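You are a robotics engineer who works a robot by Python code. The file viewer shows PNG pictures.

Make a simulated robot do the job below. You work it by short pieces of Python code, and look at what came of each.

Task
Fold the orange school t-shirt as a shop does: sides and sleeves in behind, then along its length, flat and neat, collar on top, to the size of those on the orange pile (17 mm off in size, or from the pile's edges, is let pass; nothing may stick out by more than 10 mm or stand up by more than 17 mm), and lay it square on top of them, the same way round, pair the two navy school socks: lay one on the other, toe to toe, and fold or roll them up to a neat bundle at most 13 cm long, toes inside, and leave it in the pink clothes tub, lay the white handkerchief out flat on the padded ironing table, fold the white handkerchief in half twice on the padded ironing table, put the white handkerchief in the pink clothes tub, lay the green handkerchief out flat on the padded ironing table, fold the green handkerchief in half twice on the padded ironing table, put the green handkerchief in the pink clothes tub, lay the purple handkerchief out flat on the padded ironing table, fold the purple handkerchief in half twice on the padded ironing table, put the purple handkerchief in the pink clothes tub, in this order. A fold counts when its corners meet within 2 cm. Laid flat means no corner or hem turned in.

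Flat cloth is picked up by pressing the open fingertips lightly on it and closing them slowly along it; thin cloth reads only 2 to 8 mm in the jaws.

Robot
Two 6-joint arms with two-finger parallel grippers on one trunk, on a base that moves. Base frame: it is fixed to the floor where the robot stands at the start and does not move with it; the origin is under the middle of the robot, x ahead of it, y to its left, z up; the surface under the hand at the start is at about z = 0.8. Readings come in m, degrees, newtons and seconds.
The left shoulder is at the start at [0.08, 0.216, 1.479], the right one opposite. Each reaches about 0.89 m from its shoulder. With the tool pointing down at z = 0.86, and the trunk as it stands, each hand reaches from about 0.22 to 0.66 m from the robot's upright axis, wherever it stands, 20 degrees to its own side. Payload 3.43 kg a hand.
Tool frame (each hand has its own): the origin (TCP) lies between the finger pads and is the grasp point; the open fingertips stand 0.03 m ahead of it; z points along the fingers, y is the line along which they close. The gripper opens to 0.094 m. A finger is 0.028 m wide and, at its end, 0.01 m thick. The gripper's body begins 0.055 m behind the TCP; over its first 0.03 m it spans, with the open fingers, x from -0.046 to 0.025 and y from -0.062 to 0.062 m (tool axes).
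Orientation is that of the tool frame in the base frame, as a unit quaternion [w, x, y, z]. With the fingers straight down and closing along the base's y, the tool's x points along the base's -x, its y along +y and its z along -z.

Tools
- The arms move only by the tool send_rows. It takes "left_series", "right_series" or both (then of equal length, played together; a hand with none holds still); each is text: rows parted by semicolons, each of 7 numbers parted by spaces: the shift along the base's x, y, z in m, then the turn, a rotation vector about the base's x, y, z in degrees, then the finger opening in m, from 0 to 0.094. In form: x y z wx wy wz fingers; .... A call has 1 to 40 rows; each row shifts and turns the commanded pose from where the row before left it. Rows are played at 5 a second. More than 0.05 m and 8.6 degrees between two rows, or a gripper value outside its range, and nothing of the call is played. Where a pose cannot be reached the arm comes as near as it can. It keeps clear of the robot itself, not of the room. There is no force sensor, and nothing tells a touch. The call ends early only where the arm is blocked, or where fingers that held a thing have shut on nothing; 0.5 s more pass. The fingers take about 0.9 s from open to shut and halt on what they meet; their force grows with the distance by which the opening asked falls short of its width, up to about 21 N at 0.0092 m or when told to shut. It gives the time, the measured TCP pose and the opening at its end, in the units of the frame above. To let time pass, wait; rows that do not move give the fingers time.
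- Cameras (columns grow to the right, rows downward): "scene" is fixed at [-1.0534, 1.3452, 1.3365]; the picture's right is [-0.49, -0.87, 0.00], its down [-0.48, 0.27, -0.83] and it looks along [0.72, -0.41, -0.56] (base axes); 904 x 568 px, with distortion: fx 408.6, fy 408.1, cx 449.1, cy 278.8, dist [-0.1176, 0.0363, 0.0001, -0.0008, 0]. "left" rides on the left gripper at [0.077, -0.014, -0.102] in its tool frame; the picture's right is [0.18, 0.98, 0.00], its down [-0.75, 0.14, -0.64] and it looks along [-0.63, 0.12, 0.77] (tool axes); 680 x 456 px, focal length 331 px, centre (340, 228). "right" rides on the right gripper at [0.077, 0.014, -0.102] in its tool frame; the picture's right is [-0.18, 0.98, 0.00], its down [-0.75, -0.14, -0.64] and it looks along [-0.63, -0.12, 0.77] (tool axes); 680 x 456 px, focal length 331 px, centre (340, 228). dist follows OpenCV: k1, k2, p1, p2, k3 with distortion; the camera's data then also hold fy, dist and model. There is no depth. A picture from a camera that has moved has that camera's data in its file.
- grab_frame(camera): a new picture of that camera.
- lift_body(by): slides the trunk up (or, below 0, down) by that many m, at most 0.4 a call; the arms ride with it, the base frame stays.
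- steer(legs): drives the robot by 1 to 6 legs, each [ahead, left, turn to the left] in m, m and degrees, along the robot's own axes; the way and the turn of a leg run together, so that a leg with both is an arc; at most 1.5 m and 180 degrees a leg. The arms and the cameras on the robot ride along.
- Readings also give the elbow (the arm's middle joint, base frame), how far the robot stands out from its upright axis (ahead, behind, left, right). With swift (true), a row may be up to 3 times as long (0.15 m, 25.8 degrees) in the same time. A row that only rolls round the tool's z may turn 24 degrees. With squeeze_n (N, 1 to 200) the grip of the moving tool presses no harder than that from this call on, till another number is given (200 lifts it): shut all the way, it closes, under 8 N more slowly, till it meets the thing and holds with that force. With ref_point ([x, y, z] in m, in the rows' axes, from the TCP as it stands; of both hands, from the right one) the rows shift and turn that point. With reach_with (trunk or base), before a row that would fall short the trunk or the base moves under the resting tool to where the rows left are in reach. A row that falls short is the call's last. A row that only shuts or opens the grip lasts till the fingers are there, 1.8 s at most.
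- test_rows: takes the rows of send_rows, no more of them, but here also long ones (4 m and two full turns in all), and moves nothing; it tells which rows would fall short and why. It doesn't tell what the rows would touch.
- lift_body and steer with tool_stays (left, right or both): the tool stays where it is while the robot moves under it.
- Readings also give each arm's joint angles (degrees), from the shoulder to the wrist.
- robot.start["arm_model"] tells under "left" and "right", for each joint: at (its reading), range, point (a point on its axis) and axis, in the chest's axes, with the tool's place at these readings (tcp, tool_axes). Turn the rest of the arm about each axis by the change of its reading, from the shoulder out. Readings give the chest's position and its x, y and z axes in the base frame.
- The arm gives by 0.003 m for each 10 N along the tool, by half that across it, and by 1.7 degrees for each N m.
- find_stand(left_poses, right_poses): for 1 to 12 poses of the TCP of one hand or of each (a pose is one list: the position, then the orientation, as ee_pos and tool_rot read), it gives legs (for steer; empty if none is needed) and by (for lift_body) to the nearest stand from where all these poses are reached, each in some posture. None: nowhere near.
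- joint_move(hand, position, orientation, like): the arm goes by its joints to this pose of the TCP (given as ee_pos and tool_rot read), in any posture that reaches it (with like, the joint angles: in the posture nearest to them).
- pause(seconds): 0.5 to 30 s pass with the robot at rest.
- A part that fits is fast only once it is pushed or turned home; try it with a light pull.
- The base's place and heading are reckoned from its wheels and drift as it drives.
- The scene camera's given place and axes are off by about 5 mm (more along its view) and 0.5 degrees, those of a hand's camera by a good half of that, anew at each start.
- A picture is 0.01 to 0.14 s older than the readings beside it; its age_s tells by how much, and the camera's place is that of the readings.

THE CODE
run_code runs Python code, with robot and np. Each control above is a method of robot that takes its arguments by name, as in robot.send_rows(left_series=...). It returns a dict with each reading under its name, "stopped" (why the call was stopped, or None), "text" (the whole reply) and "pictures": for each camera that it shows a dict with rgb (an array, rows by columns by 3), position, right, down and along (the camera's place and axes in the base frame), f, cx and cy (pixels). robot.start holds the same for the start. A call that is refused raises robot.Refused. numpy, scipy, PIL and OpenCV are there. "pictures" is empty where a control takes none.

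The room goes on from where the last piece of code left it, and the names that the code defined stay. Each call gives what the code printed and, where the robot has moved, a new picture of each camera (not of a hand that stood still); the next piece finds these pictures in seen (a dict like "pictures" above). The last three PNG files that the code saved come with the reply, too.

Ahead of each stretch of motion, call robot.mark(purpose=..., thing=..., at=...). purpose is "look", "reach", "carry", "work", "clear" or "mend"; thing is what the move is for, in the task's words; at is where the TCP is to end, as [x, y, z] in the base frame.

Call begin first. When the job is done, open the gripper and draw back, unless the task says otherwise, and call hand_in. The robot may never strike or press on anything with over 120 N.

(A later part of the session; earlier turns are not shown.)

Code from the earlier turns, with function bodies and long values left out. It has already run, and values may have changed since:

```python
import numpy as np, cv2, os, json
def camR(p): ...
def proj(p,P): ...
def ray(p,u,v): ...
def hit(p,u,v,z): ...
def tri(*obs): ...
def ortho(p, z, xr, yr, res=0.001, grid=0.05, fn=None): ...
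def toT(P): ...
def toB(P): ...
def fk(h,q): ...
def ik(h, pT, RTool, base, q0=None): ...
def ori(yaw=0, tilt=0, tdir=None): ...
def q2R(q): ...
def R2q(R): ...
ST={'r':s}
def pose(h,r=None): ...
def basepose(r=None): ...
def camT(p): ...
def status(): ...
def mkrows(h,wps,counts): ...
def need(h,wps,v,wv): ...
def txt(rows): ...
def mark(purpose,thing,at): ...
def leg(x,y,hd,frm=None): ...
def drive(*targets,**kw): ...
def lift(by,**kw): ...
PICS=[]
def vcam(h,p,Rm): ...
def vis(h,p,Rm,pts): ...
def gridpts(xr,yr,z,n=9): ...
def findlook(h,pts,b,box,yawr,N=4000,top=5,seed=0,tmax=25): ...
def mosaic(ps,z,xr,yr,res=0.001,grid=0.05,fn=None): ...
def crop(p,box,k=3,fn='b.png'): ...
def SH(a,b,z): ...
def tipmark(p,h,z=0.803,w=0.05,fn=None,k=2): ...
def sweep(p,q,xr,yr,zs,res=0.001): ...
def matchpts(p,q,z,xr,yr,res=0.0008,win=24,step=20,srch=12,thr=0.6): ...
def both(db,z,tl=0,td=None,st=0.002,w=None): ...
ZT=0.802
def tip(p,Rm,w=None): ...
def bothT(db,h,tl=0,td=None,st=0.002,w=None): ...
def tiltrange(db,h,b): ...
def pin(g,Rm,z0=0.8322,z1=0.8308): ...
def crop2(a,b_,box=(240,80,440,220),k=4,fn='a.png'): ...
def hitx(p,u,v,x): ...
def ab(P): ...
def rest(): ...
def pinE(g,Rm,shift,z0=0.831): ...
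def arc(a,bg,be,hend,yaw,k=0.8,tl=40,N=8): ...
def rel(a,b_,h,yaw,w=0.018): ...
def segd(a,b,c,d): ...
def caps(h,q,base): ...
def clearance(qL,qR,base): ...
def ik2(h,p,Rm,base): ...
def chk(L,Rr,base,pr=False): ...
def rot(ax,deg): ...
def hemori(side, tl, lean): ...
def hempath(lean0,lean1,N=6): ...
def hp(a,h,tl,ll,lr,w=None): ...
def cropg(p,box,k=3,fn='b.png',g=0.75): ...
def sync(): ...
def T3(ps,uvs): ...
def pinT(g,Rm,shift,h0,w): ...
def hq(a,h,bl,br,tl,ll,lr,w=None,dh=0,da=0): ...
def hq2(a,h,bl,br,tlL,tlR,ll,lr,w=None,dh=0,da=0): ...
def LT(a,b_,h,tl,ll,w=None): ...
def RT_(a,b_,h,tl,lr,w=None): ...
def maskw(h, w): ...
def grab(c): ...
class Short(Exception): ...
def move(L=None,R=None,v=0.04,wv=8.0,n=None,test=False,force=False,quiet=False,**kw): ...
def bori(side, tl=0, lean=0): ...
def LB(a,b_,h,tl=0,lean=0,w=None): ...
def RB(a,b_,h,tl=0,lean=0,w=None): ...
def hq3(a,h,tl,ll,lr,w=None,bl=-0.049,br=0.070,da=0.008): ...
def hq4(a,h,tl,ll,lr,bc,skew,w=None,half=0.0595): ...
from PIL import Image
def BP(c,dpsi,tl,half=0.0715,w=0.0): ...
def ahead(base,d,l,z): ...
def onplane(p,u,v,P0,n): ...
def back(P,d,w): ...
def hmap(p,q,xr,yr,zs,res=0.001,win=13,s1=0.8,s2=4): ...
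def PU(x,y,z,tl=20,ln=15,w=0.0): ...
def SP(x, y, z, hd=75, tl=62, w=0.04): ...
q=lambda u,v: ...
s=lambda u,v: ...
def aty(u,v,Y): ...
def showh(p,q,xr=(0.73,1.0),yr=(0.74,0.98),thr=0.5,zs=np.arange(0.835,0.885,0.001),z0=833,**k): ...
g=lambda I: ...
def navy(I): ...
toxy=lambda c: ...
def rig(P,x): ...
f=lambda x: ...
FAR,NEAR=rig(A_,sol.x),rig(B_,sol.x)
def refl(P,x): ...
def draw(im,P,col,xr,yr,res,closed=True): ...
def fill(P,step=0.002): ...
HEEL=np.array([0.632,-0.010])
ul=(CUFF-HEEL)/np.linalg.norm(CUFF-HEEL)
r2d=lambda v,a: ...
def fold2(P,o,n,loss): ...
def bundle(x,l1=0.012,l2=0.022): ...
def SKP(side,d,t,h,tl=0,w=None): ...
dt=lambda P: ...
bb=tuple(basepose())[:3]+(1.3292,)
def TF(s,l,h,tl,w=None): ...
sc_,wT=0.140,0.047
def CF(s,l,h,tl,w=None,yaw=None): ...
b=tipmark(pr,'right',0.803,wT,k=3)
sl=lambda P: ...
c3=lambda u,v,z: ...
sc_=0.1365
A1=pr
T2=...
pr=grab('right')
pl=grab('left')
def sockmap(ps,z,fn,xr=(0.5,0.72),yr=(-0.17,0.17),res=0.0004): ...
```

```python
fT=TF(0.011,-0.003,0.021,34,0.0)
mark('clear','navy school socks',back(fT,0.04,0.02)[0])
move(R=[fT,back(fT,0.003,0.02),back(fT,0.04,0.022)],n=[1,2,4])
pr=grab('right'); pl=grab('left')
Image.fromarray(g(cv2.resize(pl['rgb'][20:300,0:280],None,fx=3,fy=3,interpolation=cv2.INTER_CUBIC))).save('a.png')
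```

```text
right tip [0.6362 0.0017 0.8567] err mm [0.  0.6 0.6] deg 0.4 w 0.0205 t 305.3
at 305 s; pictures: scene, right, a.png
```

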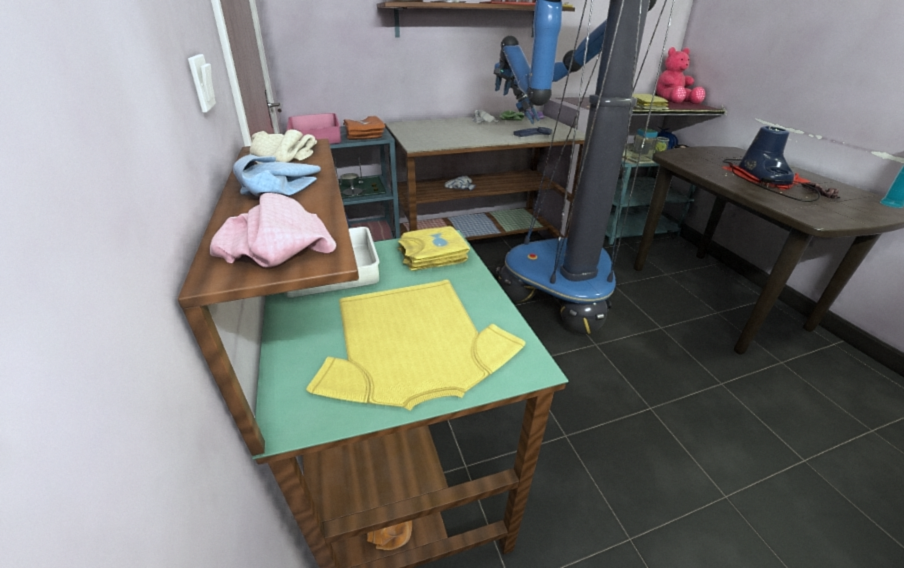

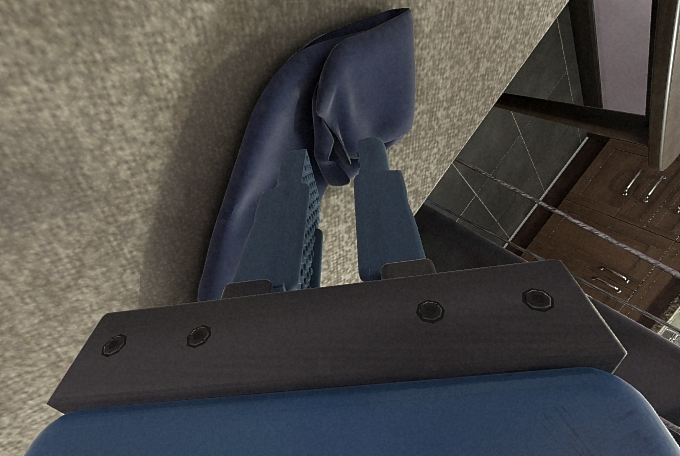

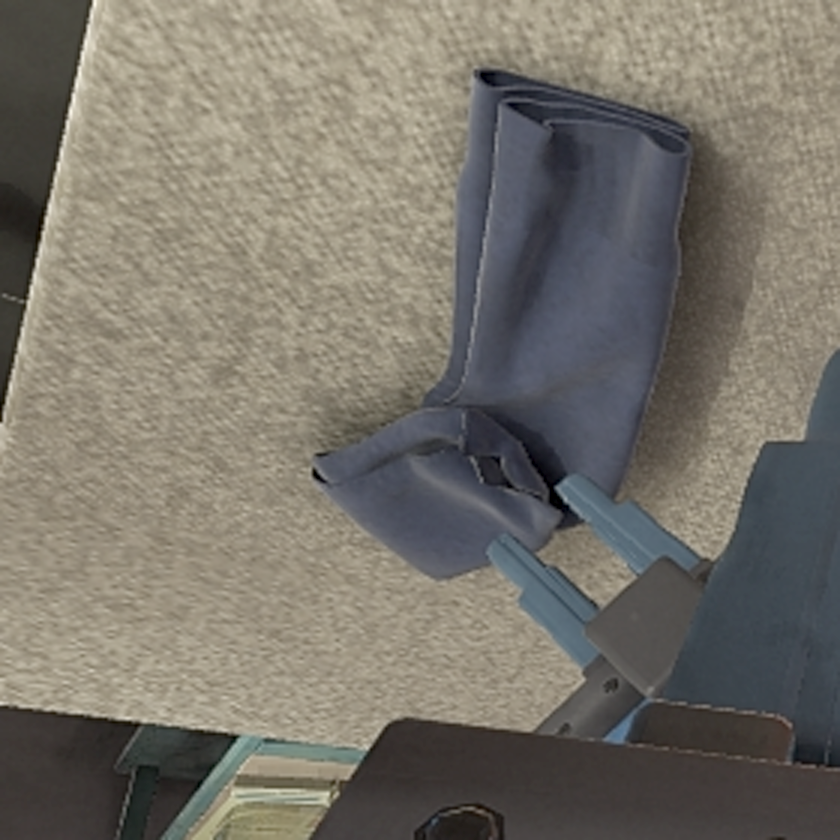

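```python
b2=bb[:3]+(1.4288,)
pts=np.array([(x,y,0.82) for x in (0.57,0.6,0.63,0.665) for y in (-0.09,-0.05,0.0,0.03)])
hl=np.degrees(np.arctan2(ul[1],ul[0])); vl=r2d(ul,np.pi/2)
def CP(xy,h,hd,tl,w=None): return tip(np.r_[xy,ZT+h],ori(hd-90,tl,hd),w)
Cend=CP((0.616,-0.045),0.04,83,34,0.0)
res_=[]
for X in (0.50,0.55,0.62,0.70,0.76):
  for Y in (-0.20,-0.24):
    for yaw in (90,110,130):
      for ln in (15,30):
        Rp=tip((X,Y,0.95),ori(yaw,ln,yaw),0.03); v_=vis('right',Rp[0],Rp[1],pts).mean()
        if v_>0.85: res_.append((v_,X,Y,yaw,ln,chk([Cend],[Rp],b2)[0]))
for r_ in sorted(res_,key=lambda r:-r[5][2])[:12]: print(r_)
```

```text
(np.float64(1.0), 0.76, -0.24, 130, 30, (0, 0, 88))
(np.float64(0.875), 0.76, -0.24, 110, 30, (0, 0, 79))
(np.float64(1.0), 0.76, -0.2, 130, 30, (0, 0, 70))
(np.float64(1.0), 0.7, -0.24, 130, 30, (0, 34, 59))
(np.float64(1.0), 0.7, -0.24, 110, 30, (0, 17, 58))
(np.float64(1.0), 0.76, -0.24, 130, 15, (0, 0, 56))
(np.float64(1.0), 0.7, -0.24, 130, 15, (0, 18, 46))
(np.float64(1.0), 0.76, -0.2, 130, 15, (0, 0, 43))
(np.float64(1.0), 0.7, -0.2, 130, 30, (0, 30, 40))
(np.float64(0.875), 0.5, -0.24, 90, 30, (0, 27, 38))
(np.float64(1.0), 0.7, -0.24, 110, 15, (0, 8, 34))
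(np.float64(1.0), 0.7, -0.2, 110, 30, (0, 12, 27))
at 305 s; pictures: none, as the robot has not moved
```

```python
Rp=tip((0.75,-0.22,0.95),ori(130,28,130),0.03); Rm_=tip((0.67,-0.05,0.905),ori(140,10,200),0.025)
wC=0.036; eC=0.146
preC=CP(HEEL+(eC+0.005-wC/2)*ul,0.05,hl,-2,wC); Lm=tip((0.612,0.195,0.97),ori(-35,14,-10),0.038)
print(chk([Lm,preC],[Rm_,Rp],b2))
mark('reach','navy school socks',preC[0]-[0,0,0.05])
move(L=[Lm,preC],R=[Rm_,Rp],wv=8.4)
pr=grab('right'); pl=grab('left')
b=tipmark(pl,'left',0.803,wC,k=3); Image.fromarray(g(b[0:800,500:1500])).save('a.png')
sockmap([pr],0.82,'b.png',res=0.0003)
```

```text
[(0, 0, 150), (0, 4, 284)]
11 rows [4, 7] right hand would fall short: row 8, 9 (row 8: joint 5 at its end (1 is at the shoulder); short by 0.02 m and 3.0 degrees; the last pose is in reach with the trunk moved by 0.05 m; with reach_with the robot looks for a place from which the rows are in reach)
Traceback (most recent call last):
  File "code159", line 6, in <module>
    move(L=[Lm,preC],R=[Rm_,Rp],wv=8.4)
    ~~~~^^^^^^^^^^^^^^^^^^^^^^^^^^^^^^^
  File "code69", line 15, in move
    if not ok and not force: raise Short()
                             ^^^^^^^^^^^^^
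Short
at 305 s; pictures: scene
```

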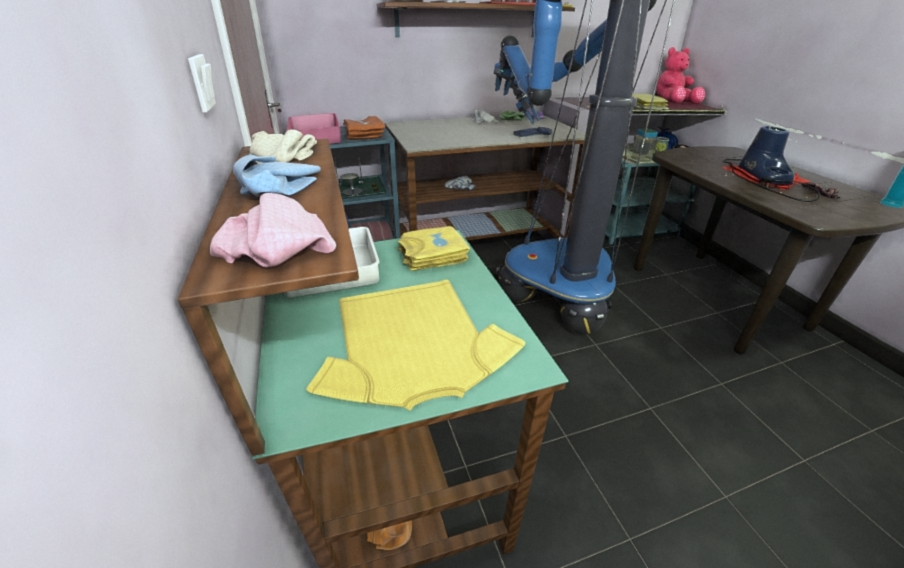

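```python
Rp=tip((0.75,-0.23,0.925),ori(125,28,105),0.03); Rm_=tip((0.68,-0.05,0.89),ori(138,5,160),0.025)
print(chk([Lm,preC,Cend],[Rm_,Rp,Rp],b2),vis('right',Rp[0],Rp[1],pts).mean(),vcam('right',Rp[0],Rp[1])['position'])
move(L=[Lm,preC],R=[Rm_,Rp],wv=8.4)
pr=grab('right'); pl=grab('left')
b=tipmark(pl,'left',0.803,wC,k=3); Image.fromarray(g(b[0:800,500:1500])).save('a.png')
sockmap([pr],0.82,'b.png',res=0.0003)
```

```text
[(0, 0, 162), (0, 0, 293), (0, 0, 63)] 1.0 [ 0.7961 -0.3515  1.0047]
left tip [0.5994 0.1182 0.8531] err mm [ 0.8 -0.6  1.1] deg 0.3 w 0.0368 t 308.1
right tip [ 0.7502 -0.2302  0.9261] err mm [ 0.2 -0.2  1.1] deg 0.2 w 0.0294 t 308.1
at 308 s; pictures: scene, right, left, a.png, b.png
```

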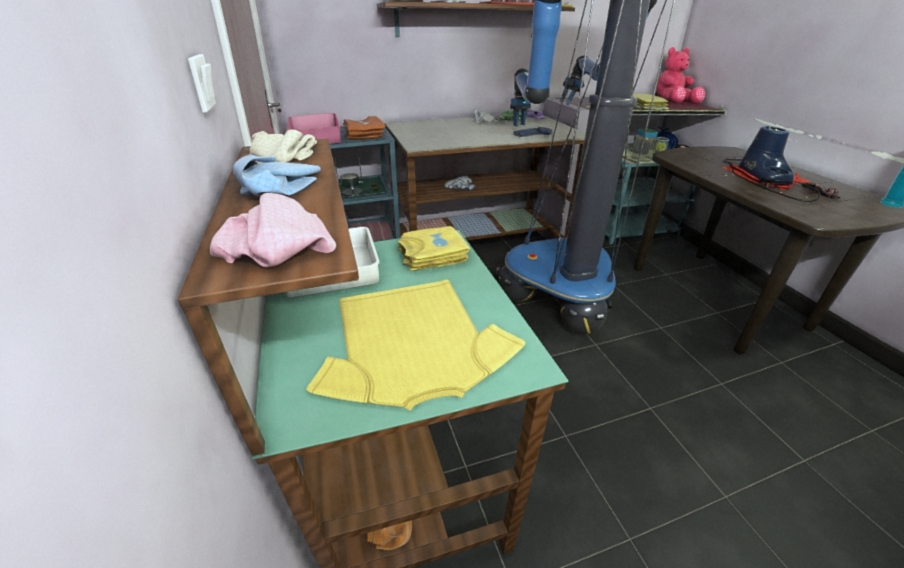

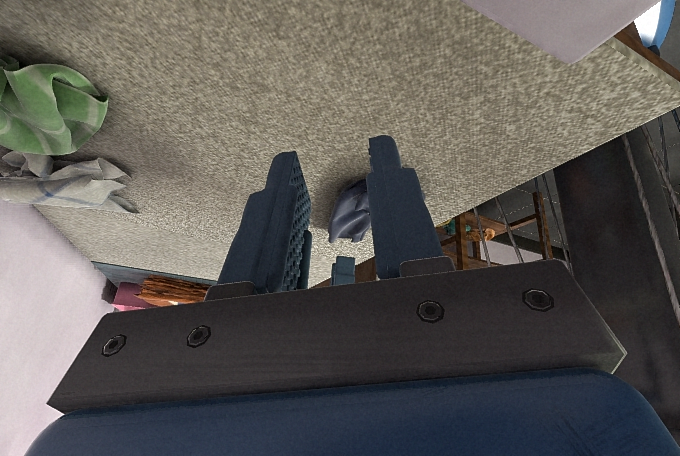

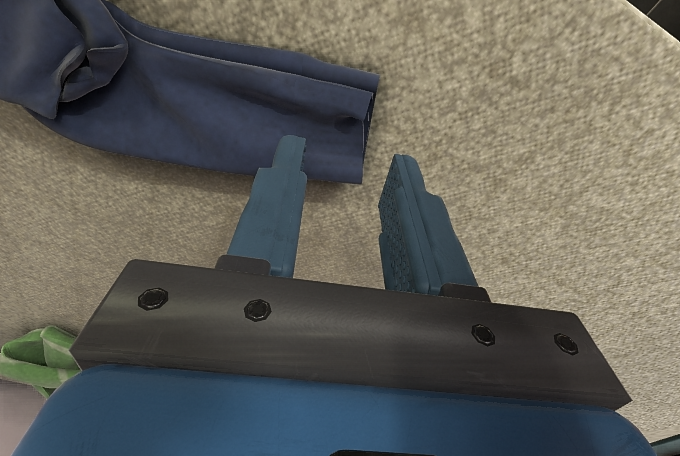

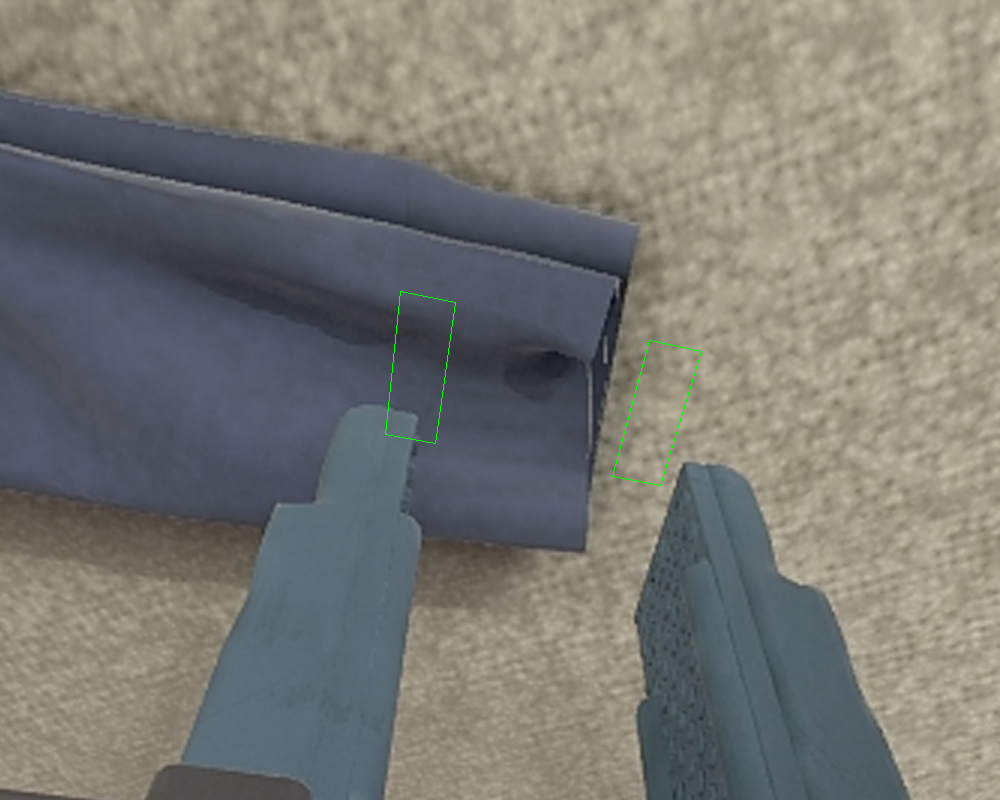

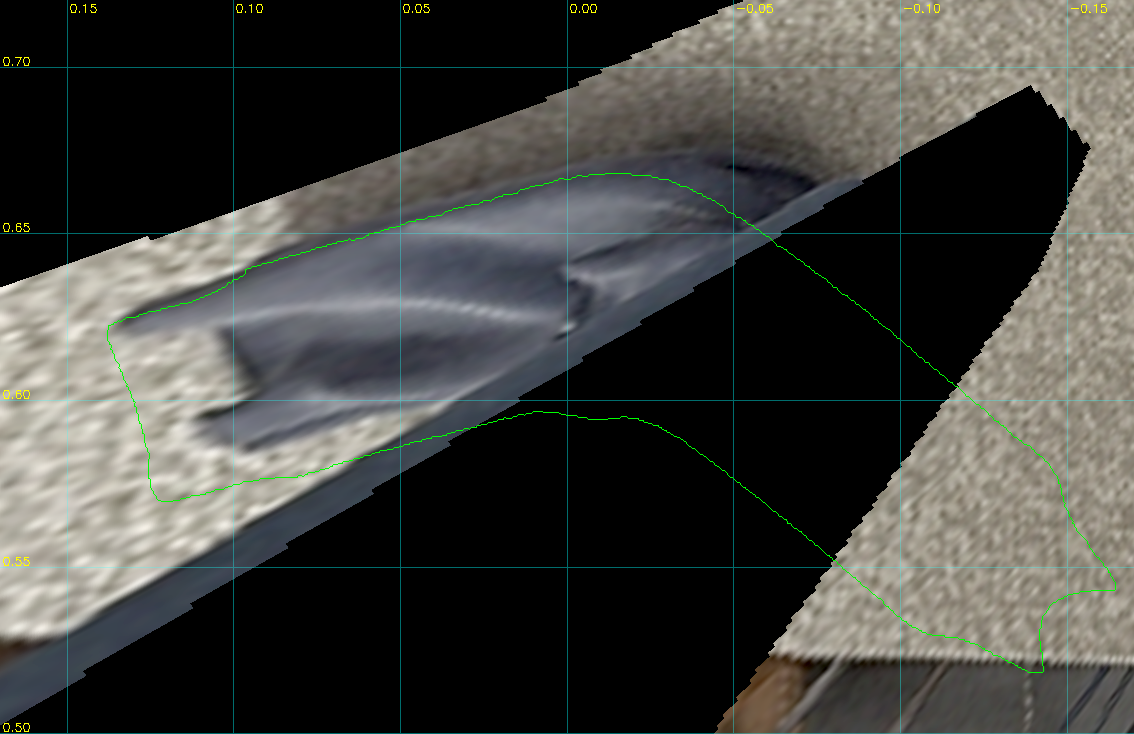

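```python
cc=eC+0.005-wC; lat=0.001*vl
move(L=[CP(HEEL+(cc+wC/2)*ul+lat,0.014,hl,-3,wC),CP(HEEL+(cc+wC/2)*ul+lat,0.0,hl,-3,wC),CP(HEEL+(cc+0.003)*ul+lat,0.0005,hl,-3,0.0),(None,None,0.0)],n=[2,2,6,1])
A1=grab('left')
mark('work','navy school socks',Cend[0])
apex=HEEL+0.028*ul
C2=[CP(HEEL+0.10*ul,0.042,hl-1,2,0.0),CP(apex+0.035*r2d(ul,-0.08),0.074,hl-5,10,0.0),CP(apex+[0.0,-0.008],0.08,94,20,0.0),CP((0.621,-0.026),0.064,87,29,0.0),CP((0.617,-0.043),0.043,83,34,0.0)]
print(chk(C2,[Rp]*5,b2)); move(L=C2,test=True)
move(L=C2[:2],v=0.015)
pl=grab('left'); pr=grab('right')
Image.fromarray(g(cv2.resize(np.hstack([A1['rgb'][0:260,160:440],pl['rgb'][0:260,160:440]]),None,fx=2.5,fy=2.5,interpolation=cv2.INTER_CUBIC))).save('a.png')
```

```text
left tip [0.6026 0.1028 0.8048] err mm [ 1.1 -1.1  2.2] deg 0.4 w 0.0042 t 310.8
[(0, 0, 253), (0, 0, 205), (0, 0, 138), (0, 0, 77), (0, 0, 62)]
9 rows [2, 2, 2, 2, 1] every row is in reach
left tip [0.6198 0.0501 0.8766] err mm [ 0.9 -1.3  0.7] deg 0.3 w 0.0038 t 312.8
at 313 s; pictures: scene, left, a.png
```

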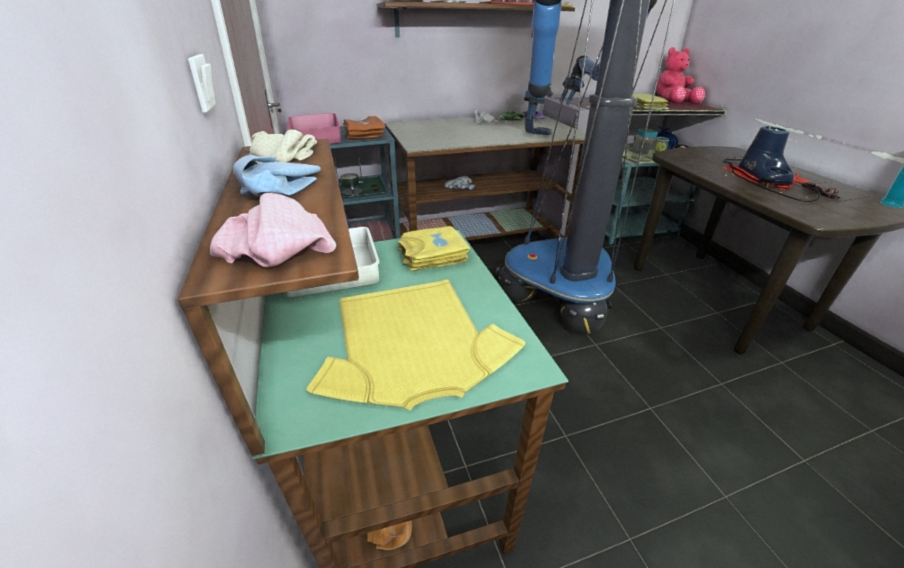

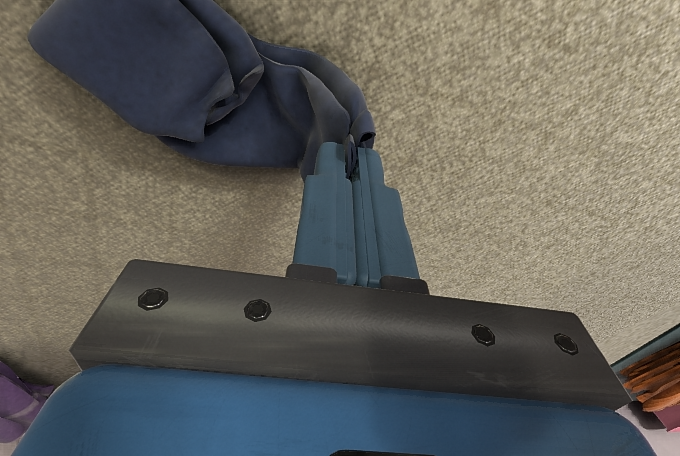

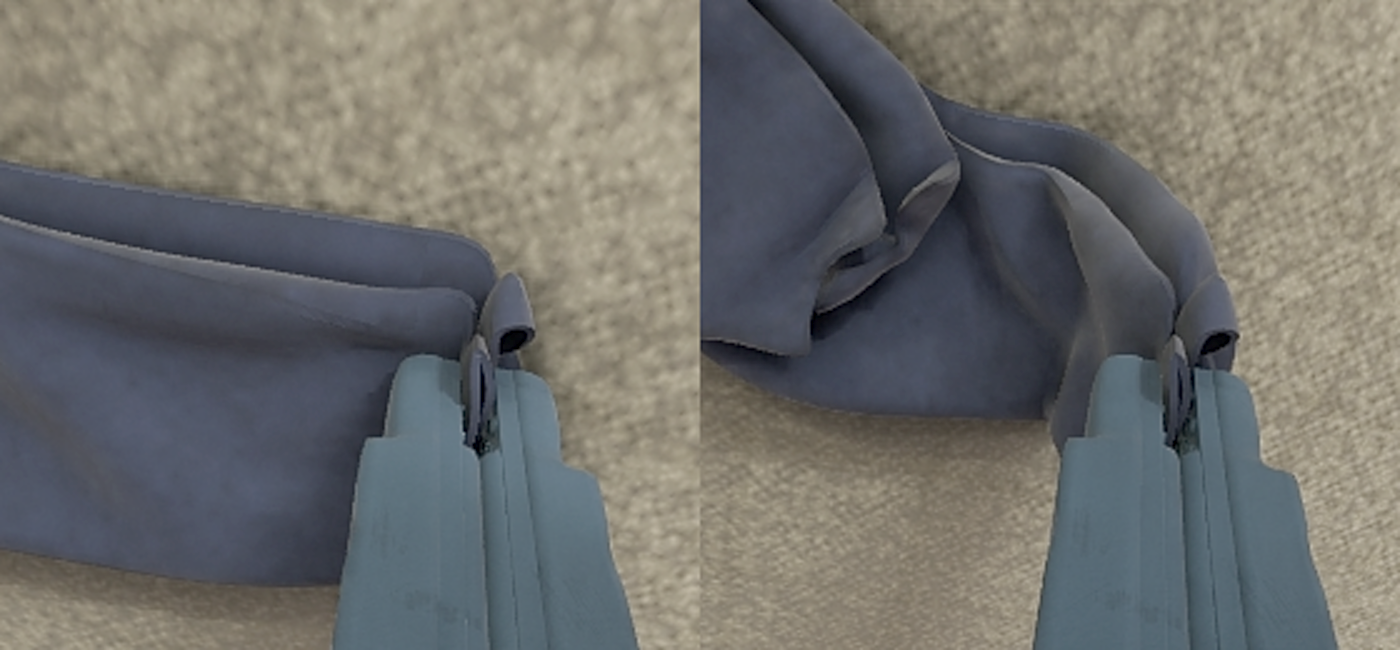

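```python
move(L=C2[2:],v=0.015)
pl=grab('left'); pr=grab('right')
sockmap([pl],0.825,'b.png',res=0.0003,yr=(-0.14,0.1))
Image.fromarray(g(cv2.resize(pr['rgb'][130:280,280:460],None,fx=6,fy=6,interpolation=cv2.INTER_CUBIC))).save('a.png')
```

```text
left tip [ 0.6179 -0.0439  0.8461] err mm [ 0.9 -0.9  1.1] deg 0.2 w 0.0038 t 315.1
at 315 s; pictures: scene, left, b.png, a.png
```

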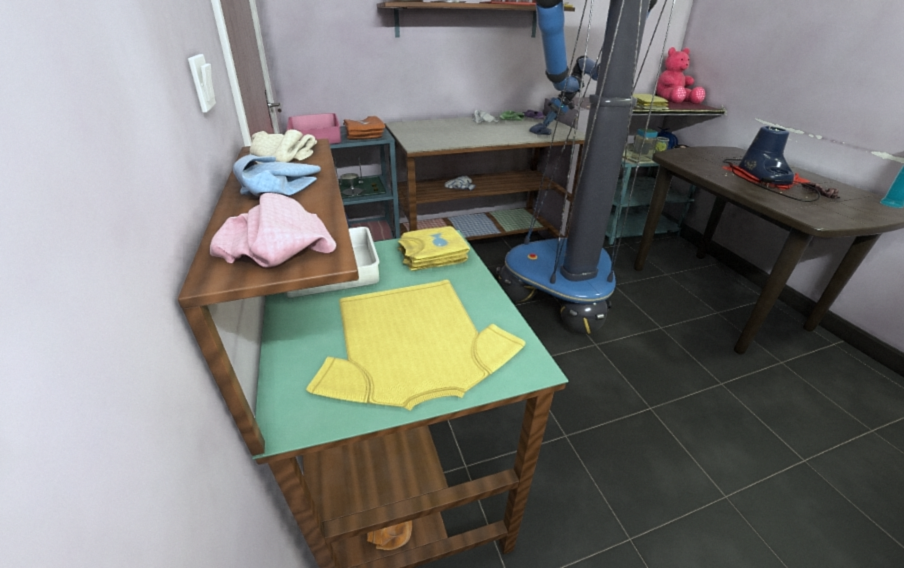

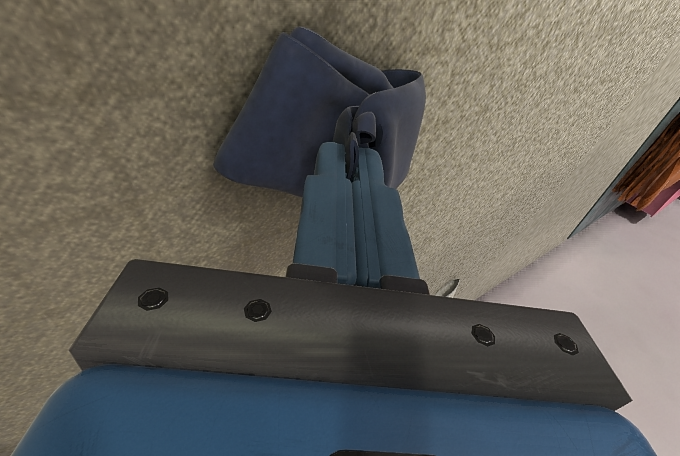

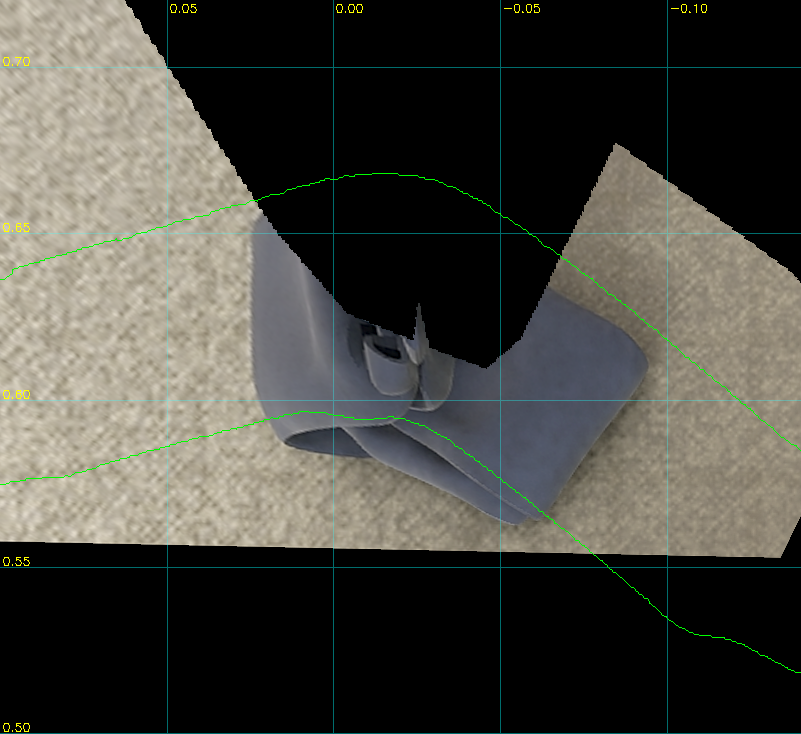

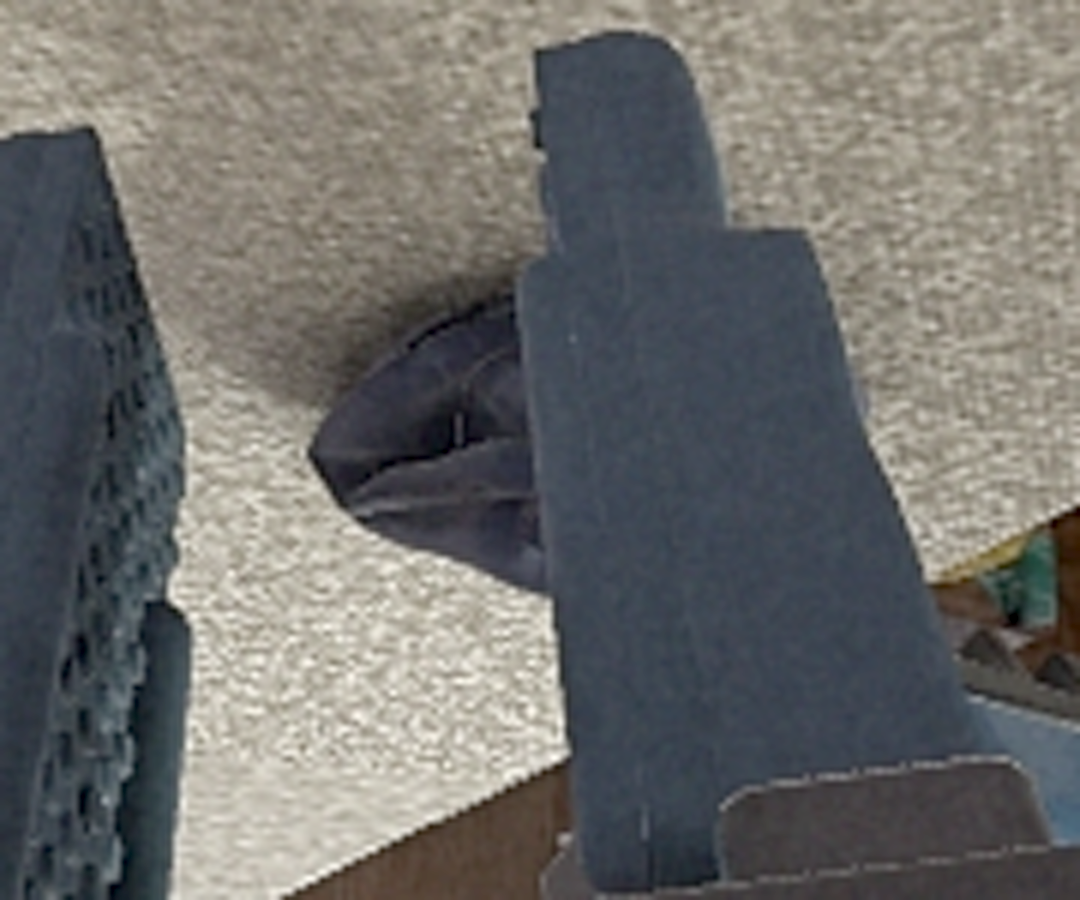

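```python
fC=CP((0.615,-0.053),0.033,82,30,0.0)
print(chk([fC,back(fC,0.04,0.02)],[Rp]*2,b2))
move(L=[fC],n=[2])
mark('clear','navy school socks',(0.61,-0.04,0.93))
upC=CP((0.625,-0.045),0.10,80,8,0.04)
move(L=[back(fC,0.003,0.02),back(fC,0.038,0.022),upC],n=[2,4,3])
pl=grab('left'); pr=grab('right')
sockmap([pl],0.825,'b.png',res=0.0003,yr=(-0.14,0.1))
Image.fromarray(g(cv2.resize(pl['rgb'][0:220,200:460],None,fx=4,fy=4,interpolation=cv2.INTER_CUBIC))).save('a.png')
```

```text
[(0, 0, 66), (0, 0, 30)]
left tip [ 0.6162 -0.0538  0.8356] err mm [ 1.2 -0.8  0.6] deg 0.2 w 0.0038 t 315.9
left tip [ 0.6255 -0.0454  0.9031] err mm [ 0.5 -0.3  1.1] deg 0.3 w 0.0403 t 318.2
at 318 s; pictures: scene, left, b.png, a.png
```

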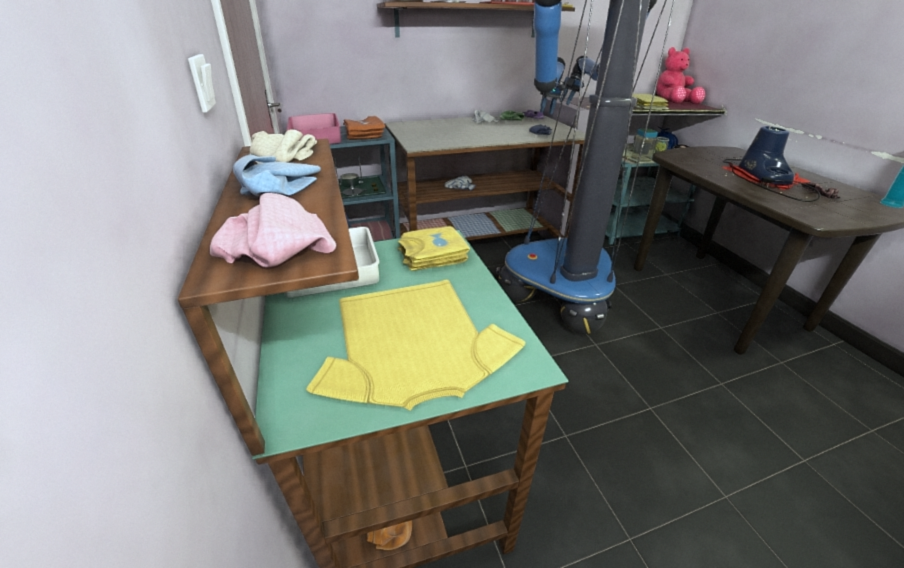

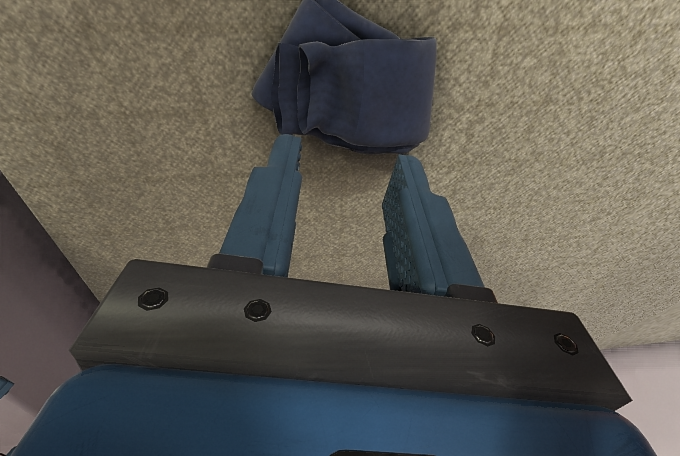

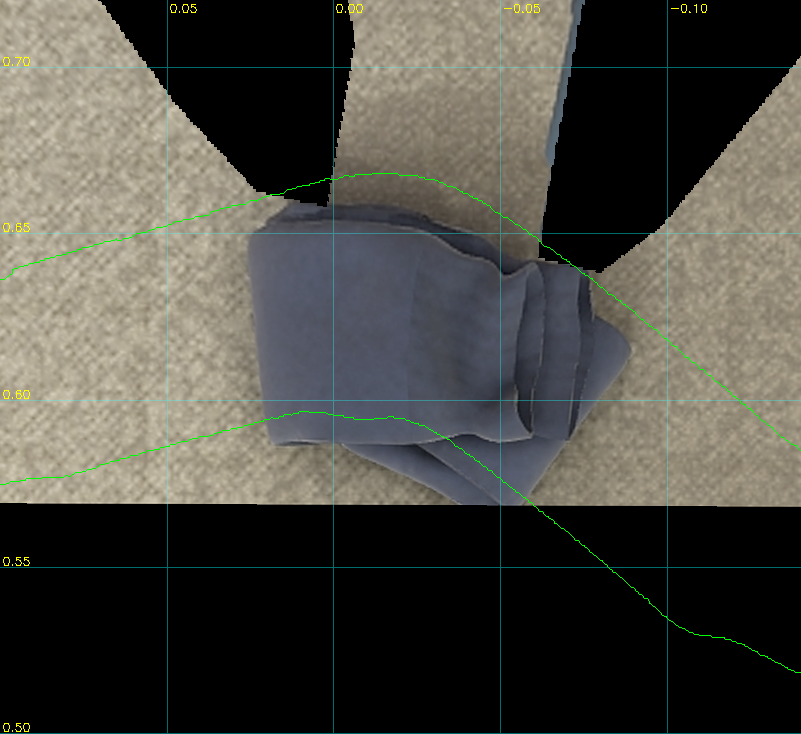

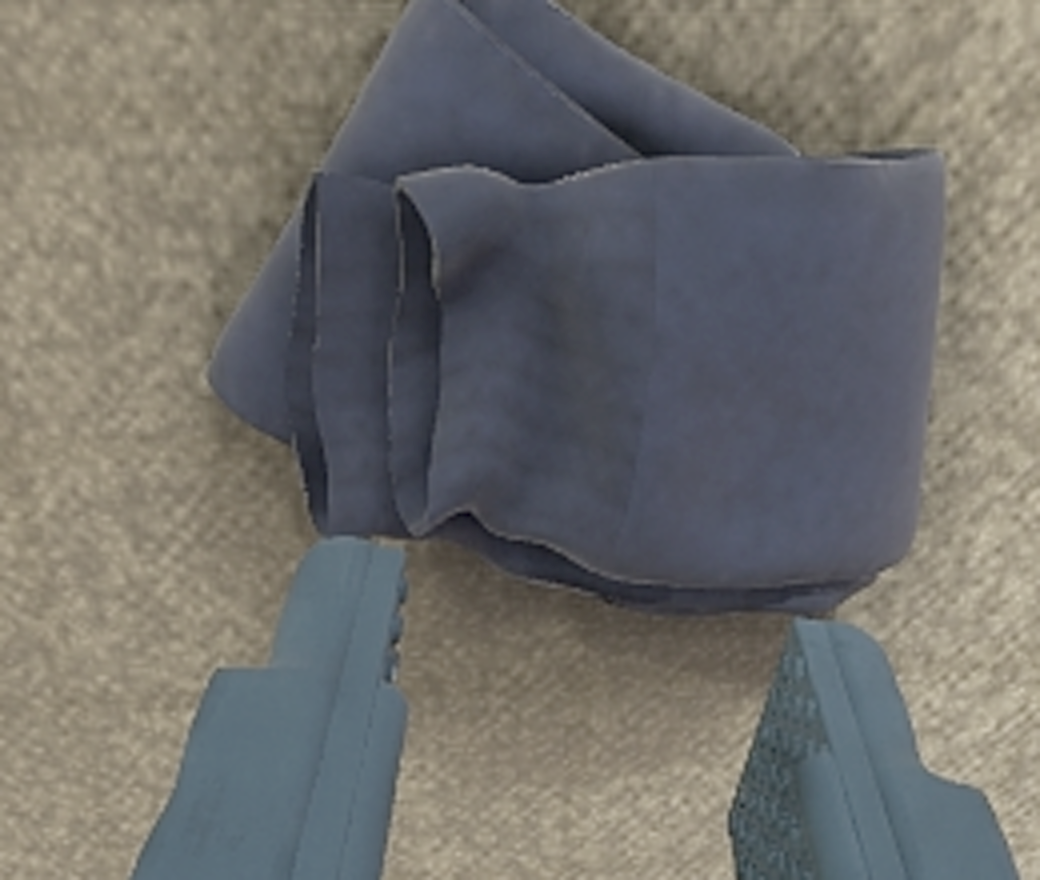

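```python
def pinkfrac(p):
    I=p['rgb'].astype(int); return ((I[...,0]-I[...,1]>30)&(I[...,2]-I[...,1]>8)&(I[...,0]>I[...,2])).mean()
L_=[(i,p['name'],round(pinkfrac(p),3),p['position'].round(2).tolist()) for i,p in enumerate(PICS) if p['name']!='scene' and pinkfrac(p)>0.015]
print(L_)
```

```text
[(0, 'left', np.float64(0.057), [0.65, 0.7, 1.15]), (3, 'left', np.float64(0.119), [0.69, 0.88, 1.16]), (67, 'left', np.float64(0.019), [0.44, 0.58, 1.03]), (69, 'left', np.float64(0.019), [0.44, 0.58, 1.03]), (77, 'left', np.float64(0.019), [0.45, 0.58, 1.03]), (121, 'right', np.float64(0.025), [0.65, 0.32, 1.2]), (132, 'left', np.float64(0.025), [0.69, 1.03, 0.94]), (144, 'left', np.float64(0.017), [0.68, 1.01, 1.05])]
at 318 s; pictures: none, as the robot has not moved
```

```python
crop(PICS[0],(0,0,680,456),2,'a.png'); crop(PICS[3],(0,0,680,456),2,'b.png'); crop(PICS[121],(120,120,300,310),5,'c.png')
```

```text
at 318 s; pictures: a.png, b.png, c.png
```

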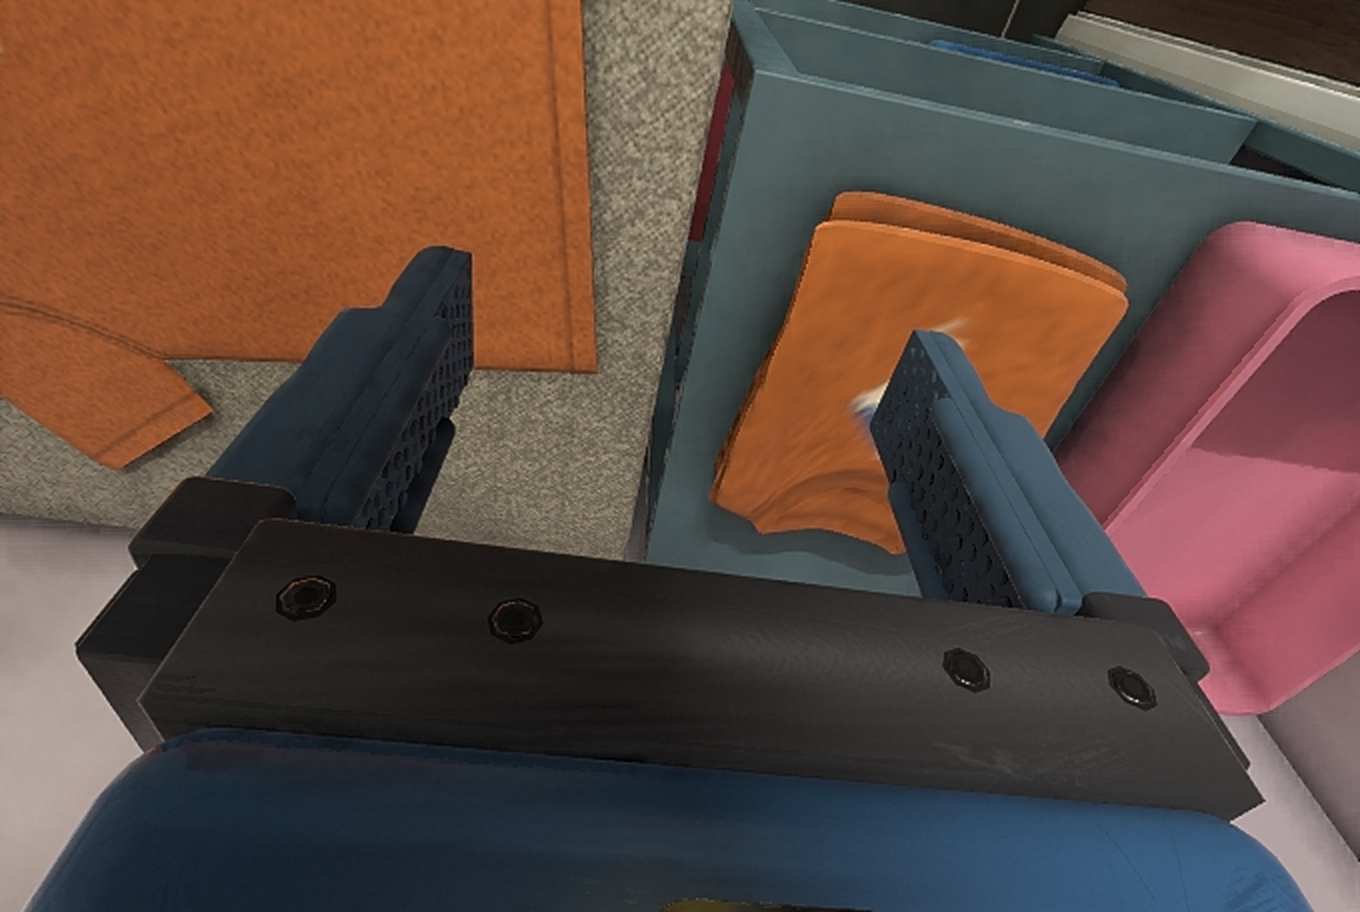

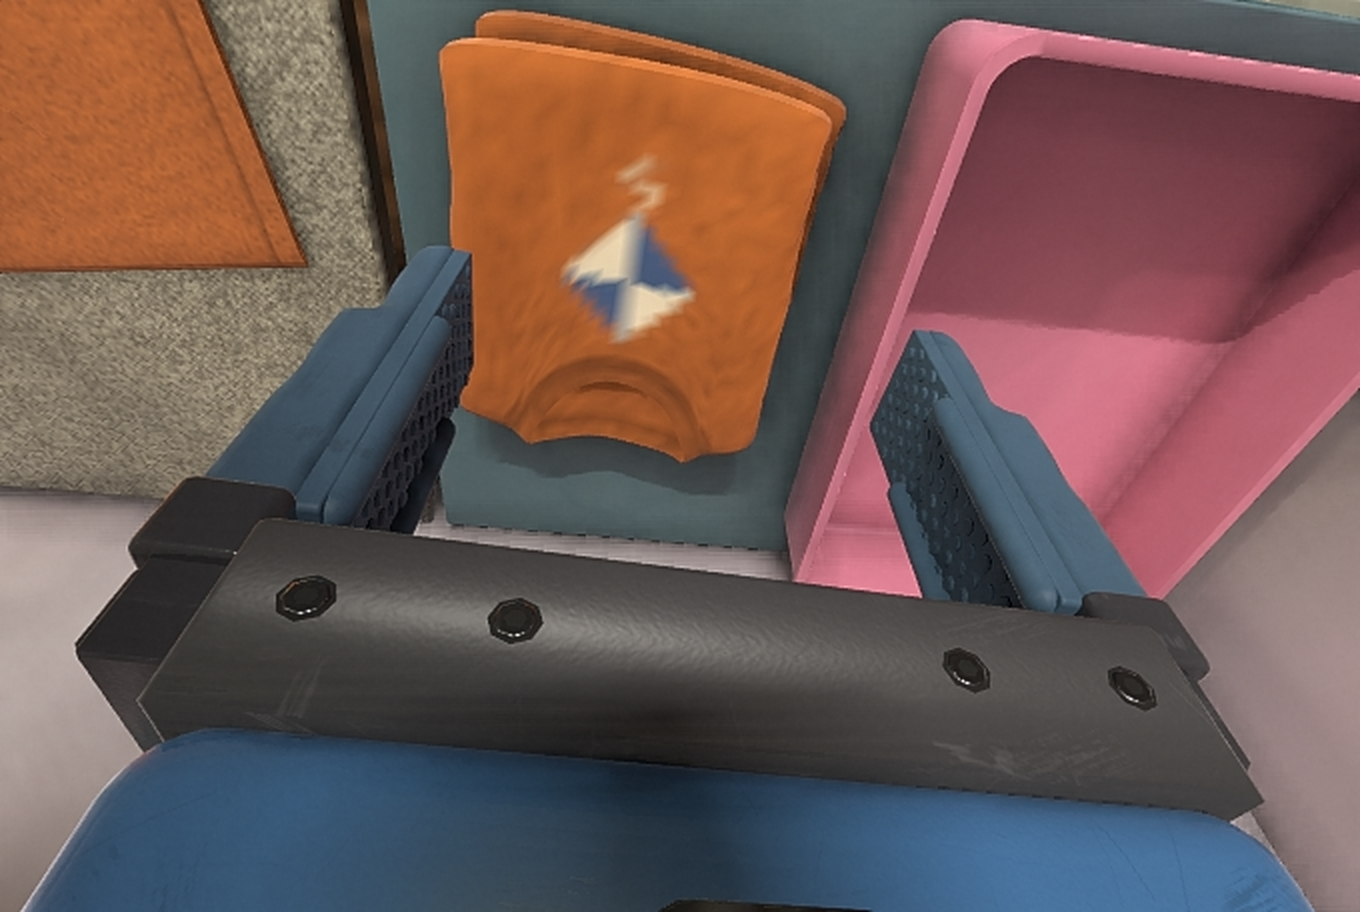

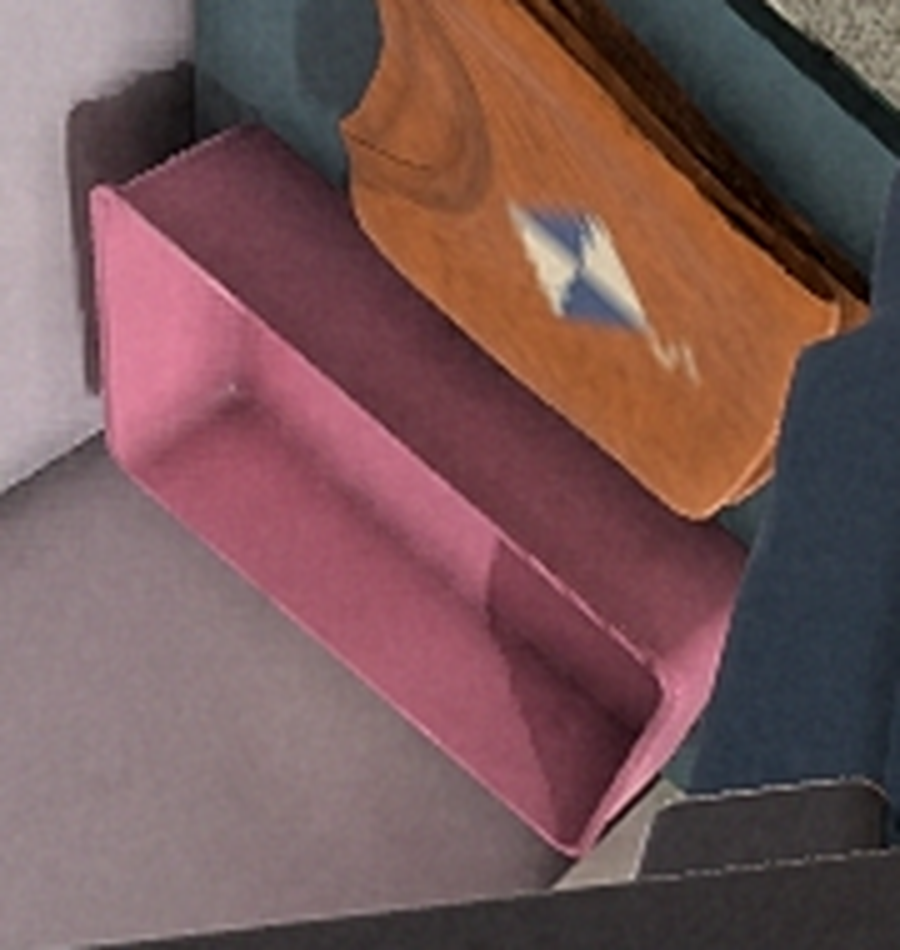

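```python
P0,P3,P121=PICS[0],PICS[3],PICS[121]
print('near right inner corner',tri((P0,1318/2,298/2),(P3,1003/2,70/2)))
for z in (0.88,0.89,0.90):
    print(z,'right inner rim',hit(P0,1200/2,440/2,z),hit(P3,935/2,232/2,z),'| left rim',hit(P0,1330/2,668/2,z),hit(P3,1280/2,478/2,z))
    print('   121 corners',[hit(P121,120+u/5,120+v/5,z)[:2].round(3) for u,v in ((97,187),(110,455),(575,857),(668,680))])
print('floor left edge',hit(P3,1150/2,420/2,0.80),hit(P0,1280/2,570/2,0.80),'floor far',hit(P3,860/2,530/2,0.80),hit(P0,1190/2,632/2,0.8))
mosaic([P3,P0],0.89,(0.68,1.12),(0.9,1.3),res=0.0006,fn='a.png'); mosaic([P121],0.89,(0.68,1.12),(0.9,1.3),res=0.0006,fn='b.png');mosaic([PICS[132],PICS[144]],0.89,(0.68,1.12),(0.9,1.3),res=0.0006,fn='c.png');
```

```text
near right inner corner (array([0.7281, 1.0027, 0.8749]), [array([ 0.5, -0.5]), array([-0.4,  0.7])])
0.88 right inner rim [0.8081 1.     0.88  ] [0.7885 0.9973 0.88  ] | left rim [0.9785 1.2353 0.88  ] [0.9021 1.2396 0.88  ]
   121 corners [array([1.06 , 0.985]), array([1.065, 1.217]), array([0.734, 1.222]), array([0.737, 0.986])]
0.89 right inner rim [0.8021 0.9887 0.89  ] [0.7851 0.993  0.89  ] | left rim [0.9662 1.2153 0.89  ] [0.8947 1.2266 0.89  ]
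   121 corners [array([1.047, 0.964]), array([1.052, 1.19 ]), array([0.732, 1.195]), array([0.734, 0.966])]
0.9 right inner rim [0.7962 0.9774 0.9   ] [0.7817 0.9888 0.9   ] | left rim [0.9539 1.1953 0.9   ] [0.8872 1.2137 0.9   ]
   121 corners [array([1.035, 0.944]), array([1.039, 1.162]), array([0.729, 1.167]), array([0.731, 0.945])]
floor left edge [0.9235 1.2208 0.8   ] [0.9628 1.244  0.8   ] floor far [1.0498 1.0574 0.8   ] [1.0506 1.2288 0.8   ]
at 318 s; pictures: a.png, b.png, c.png
```

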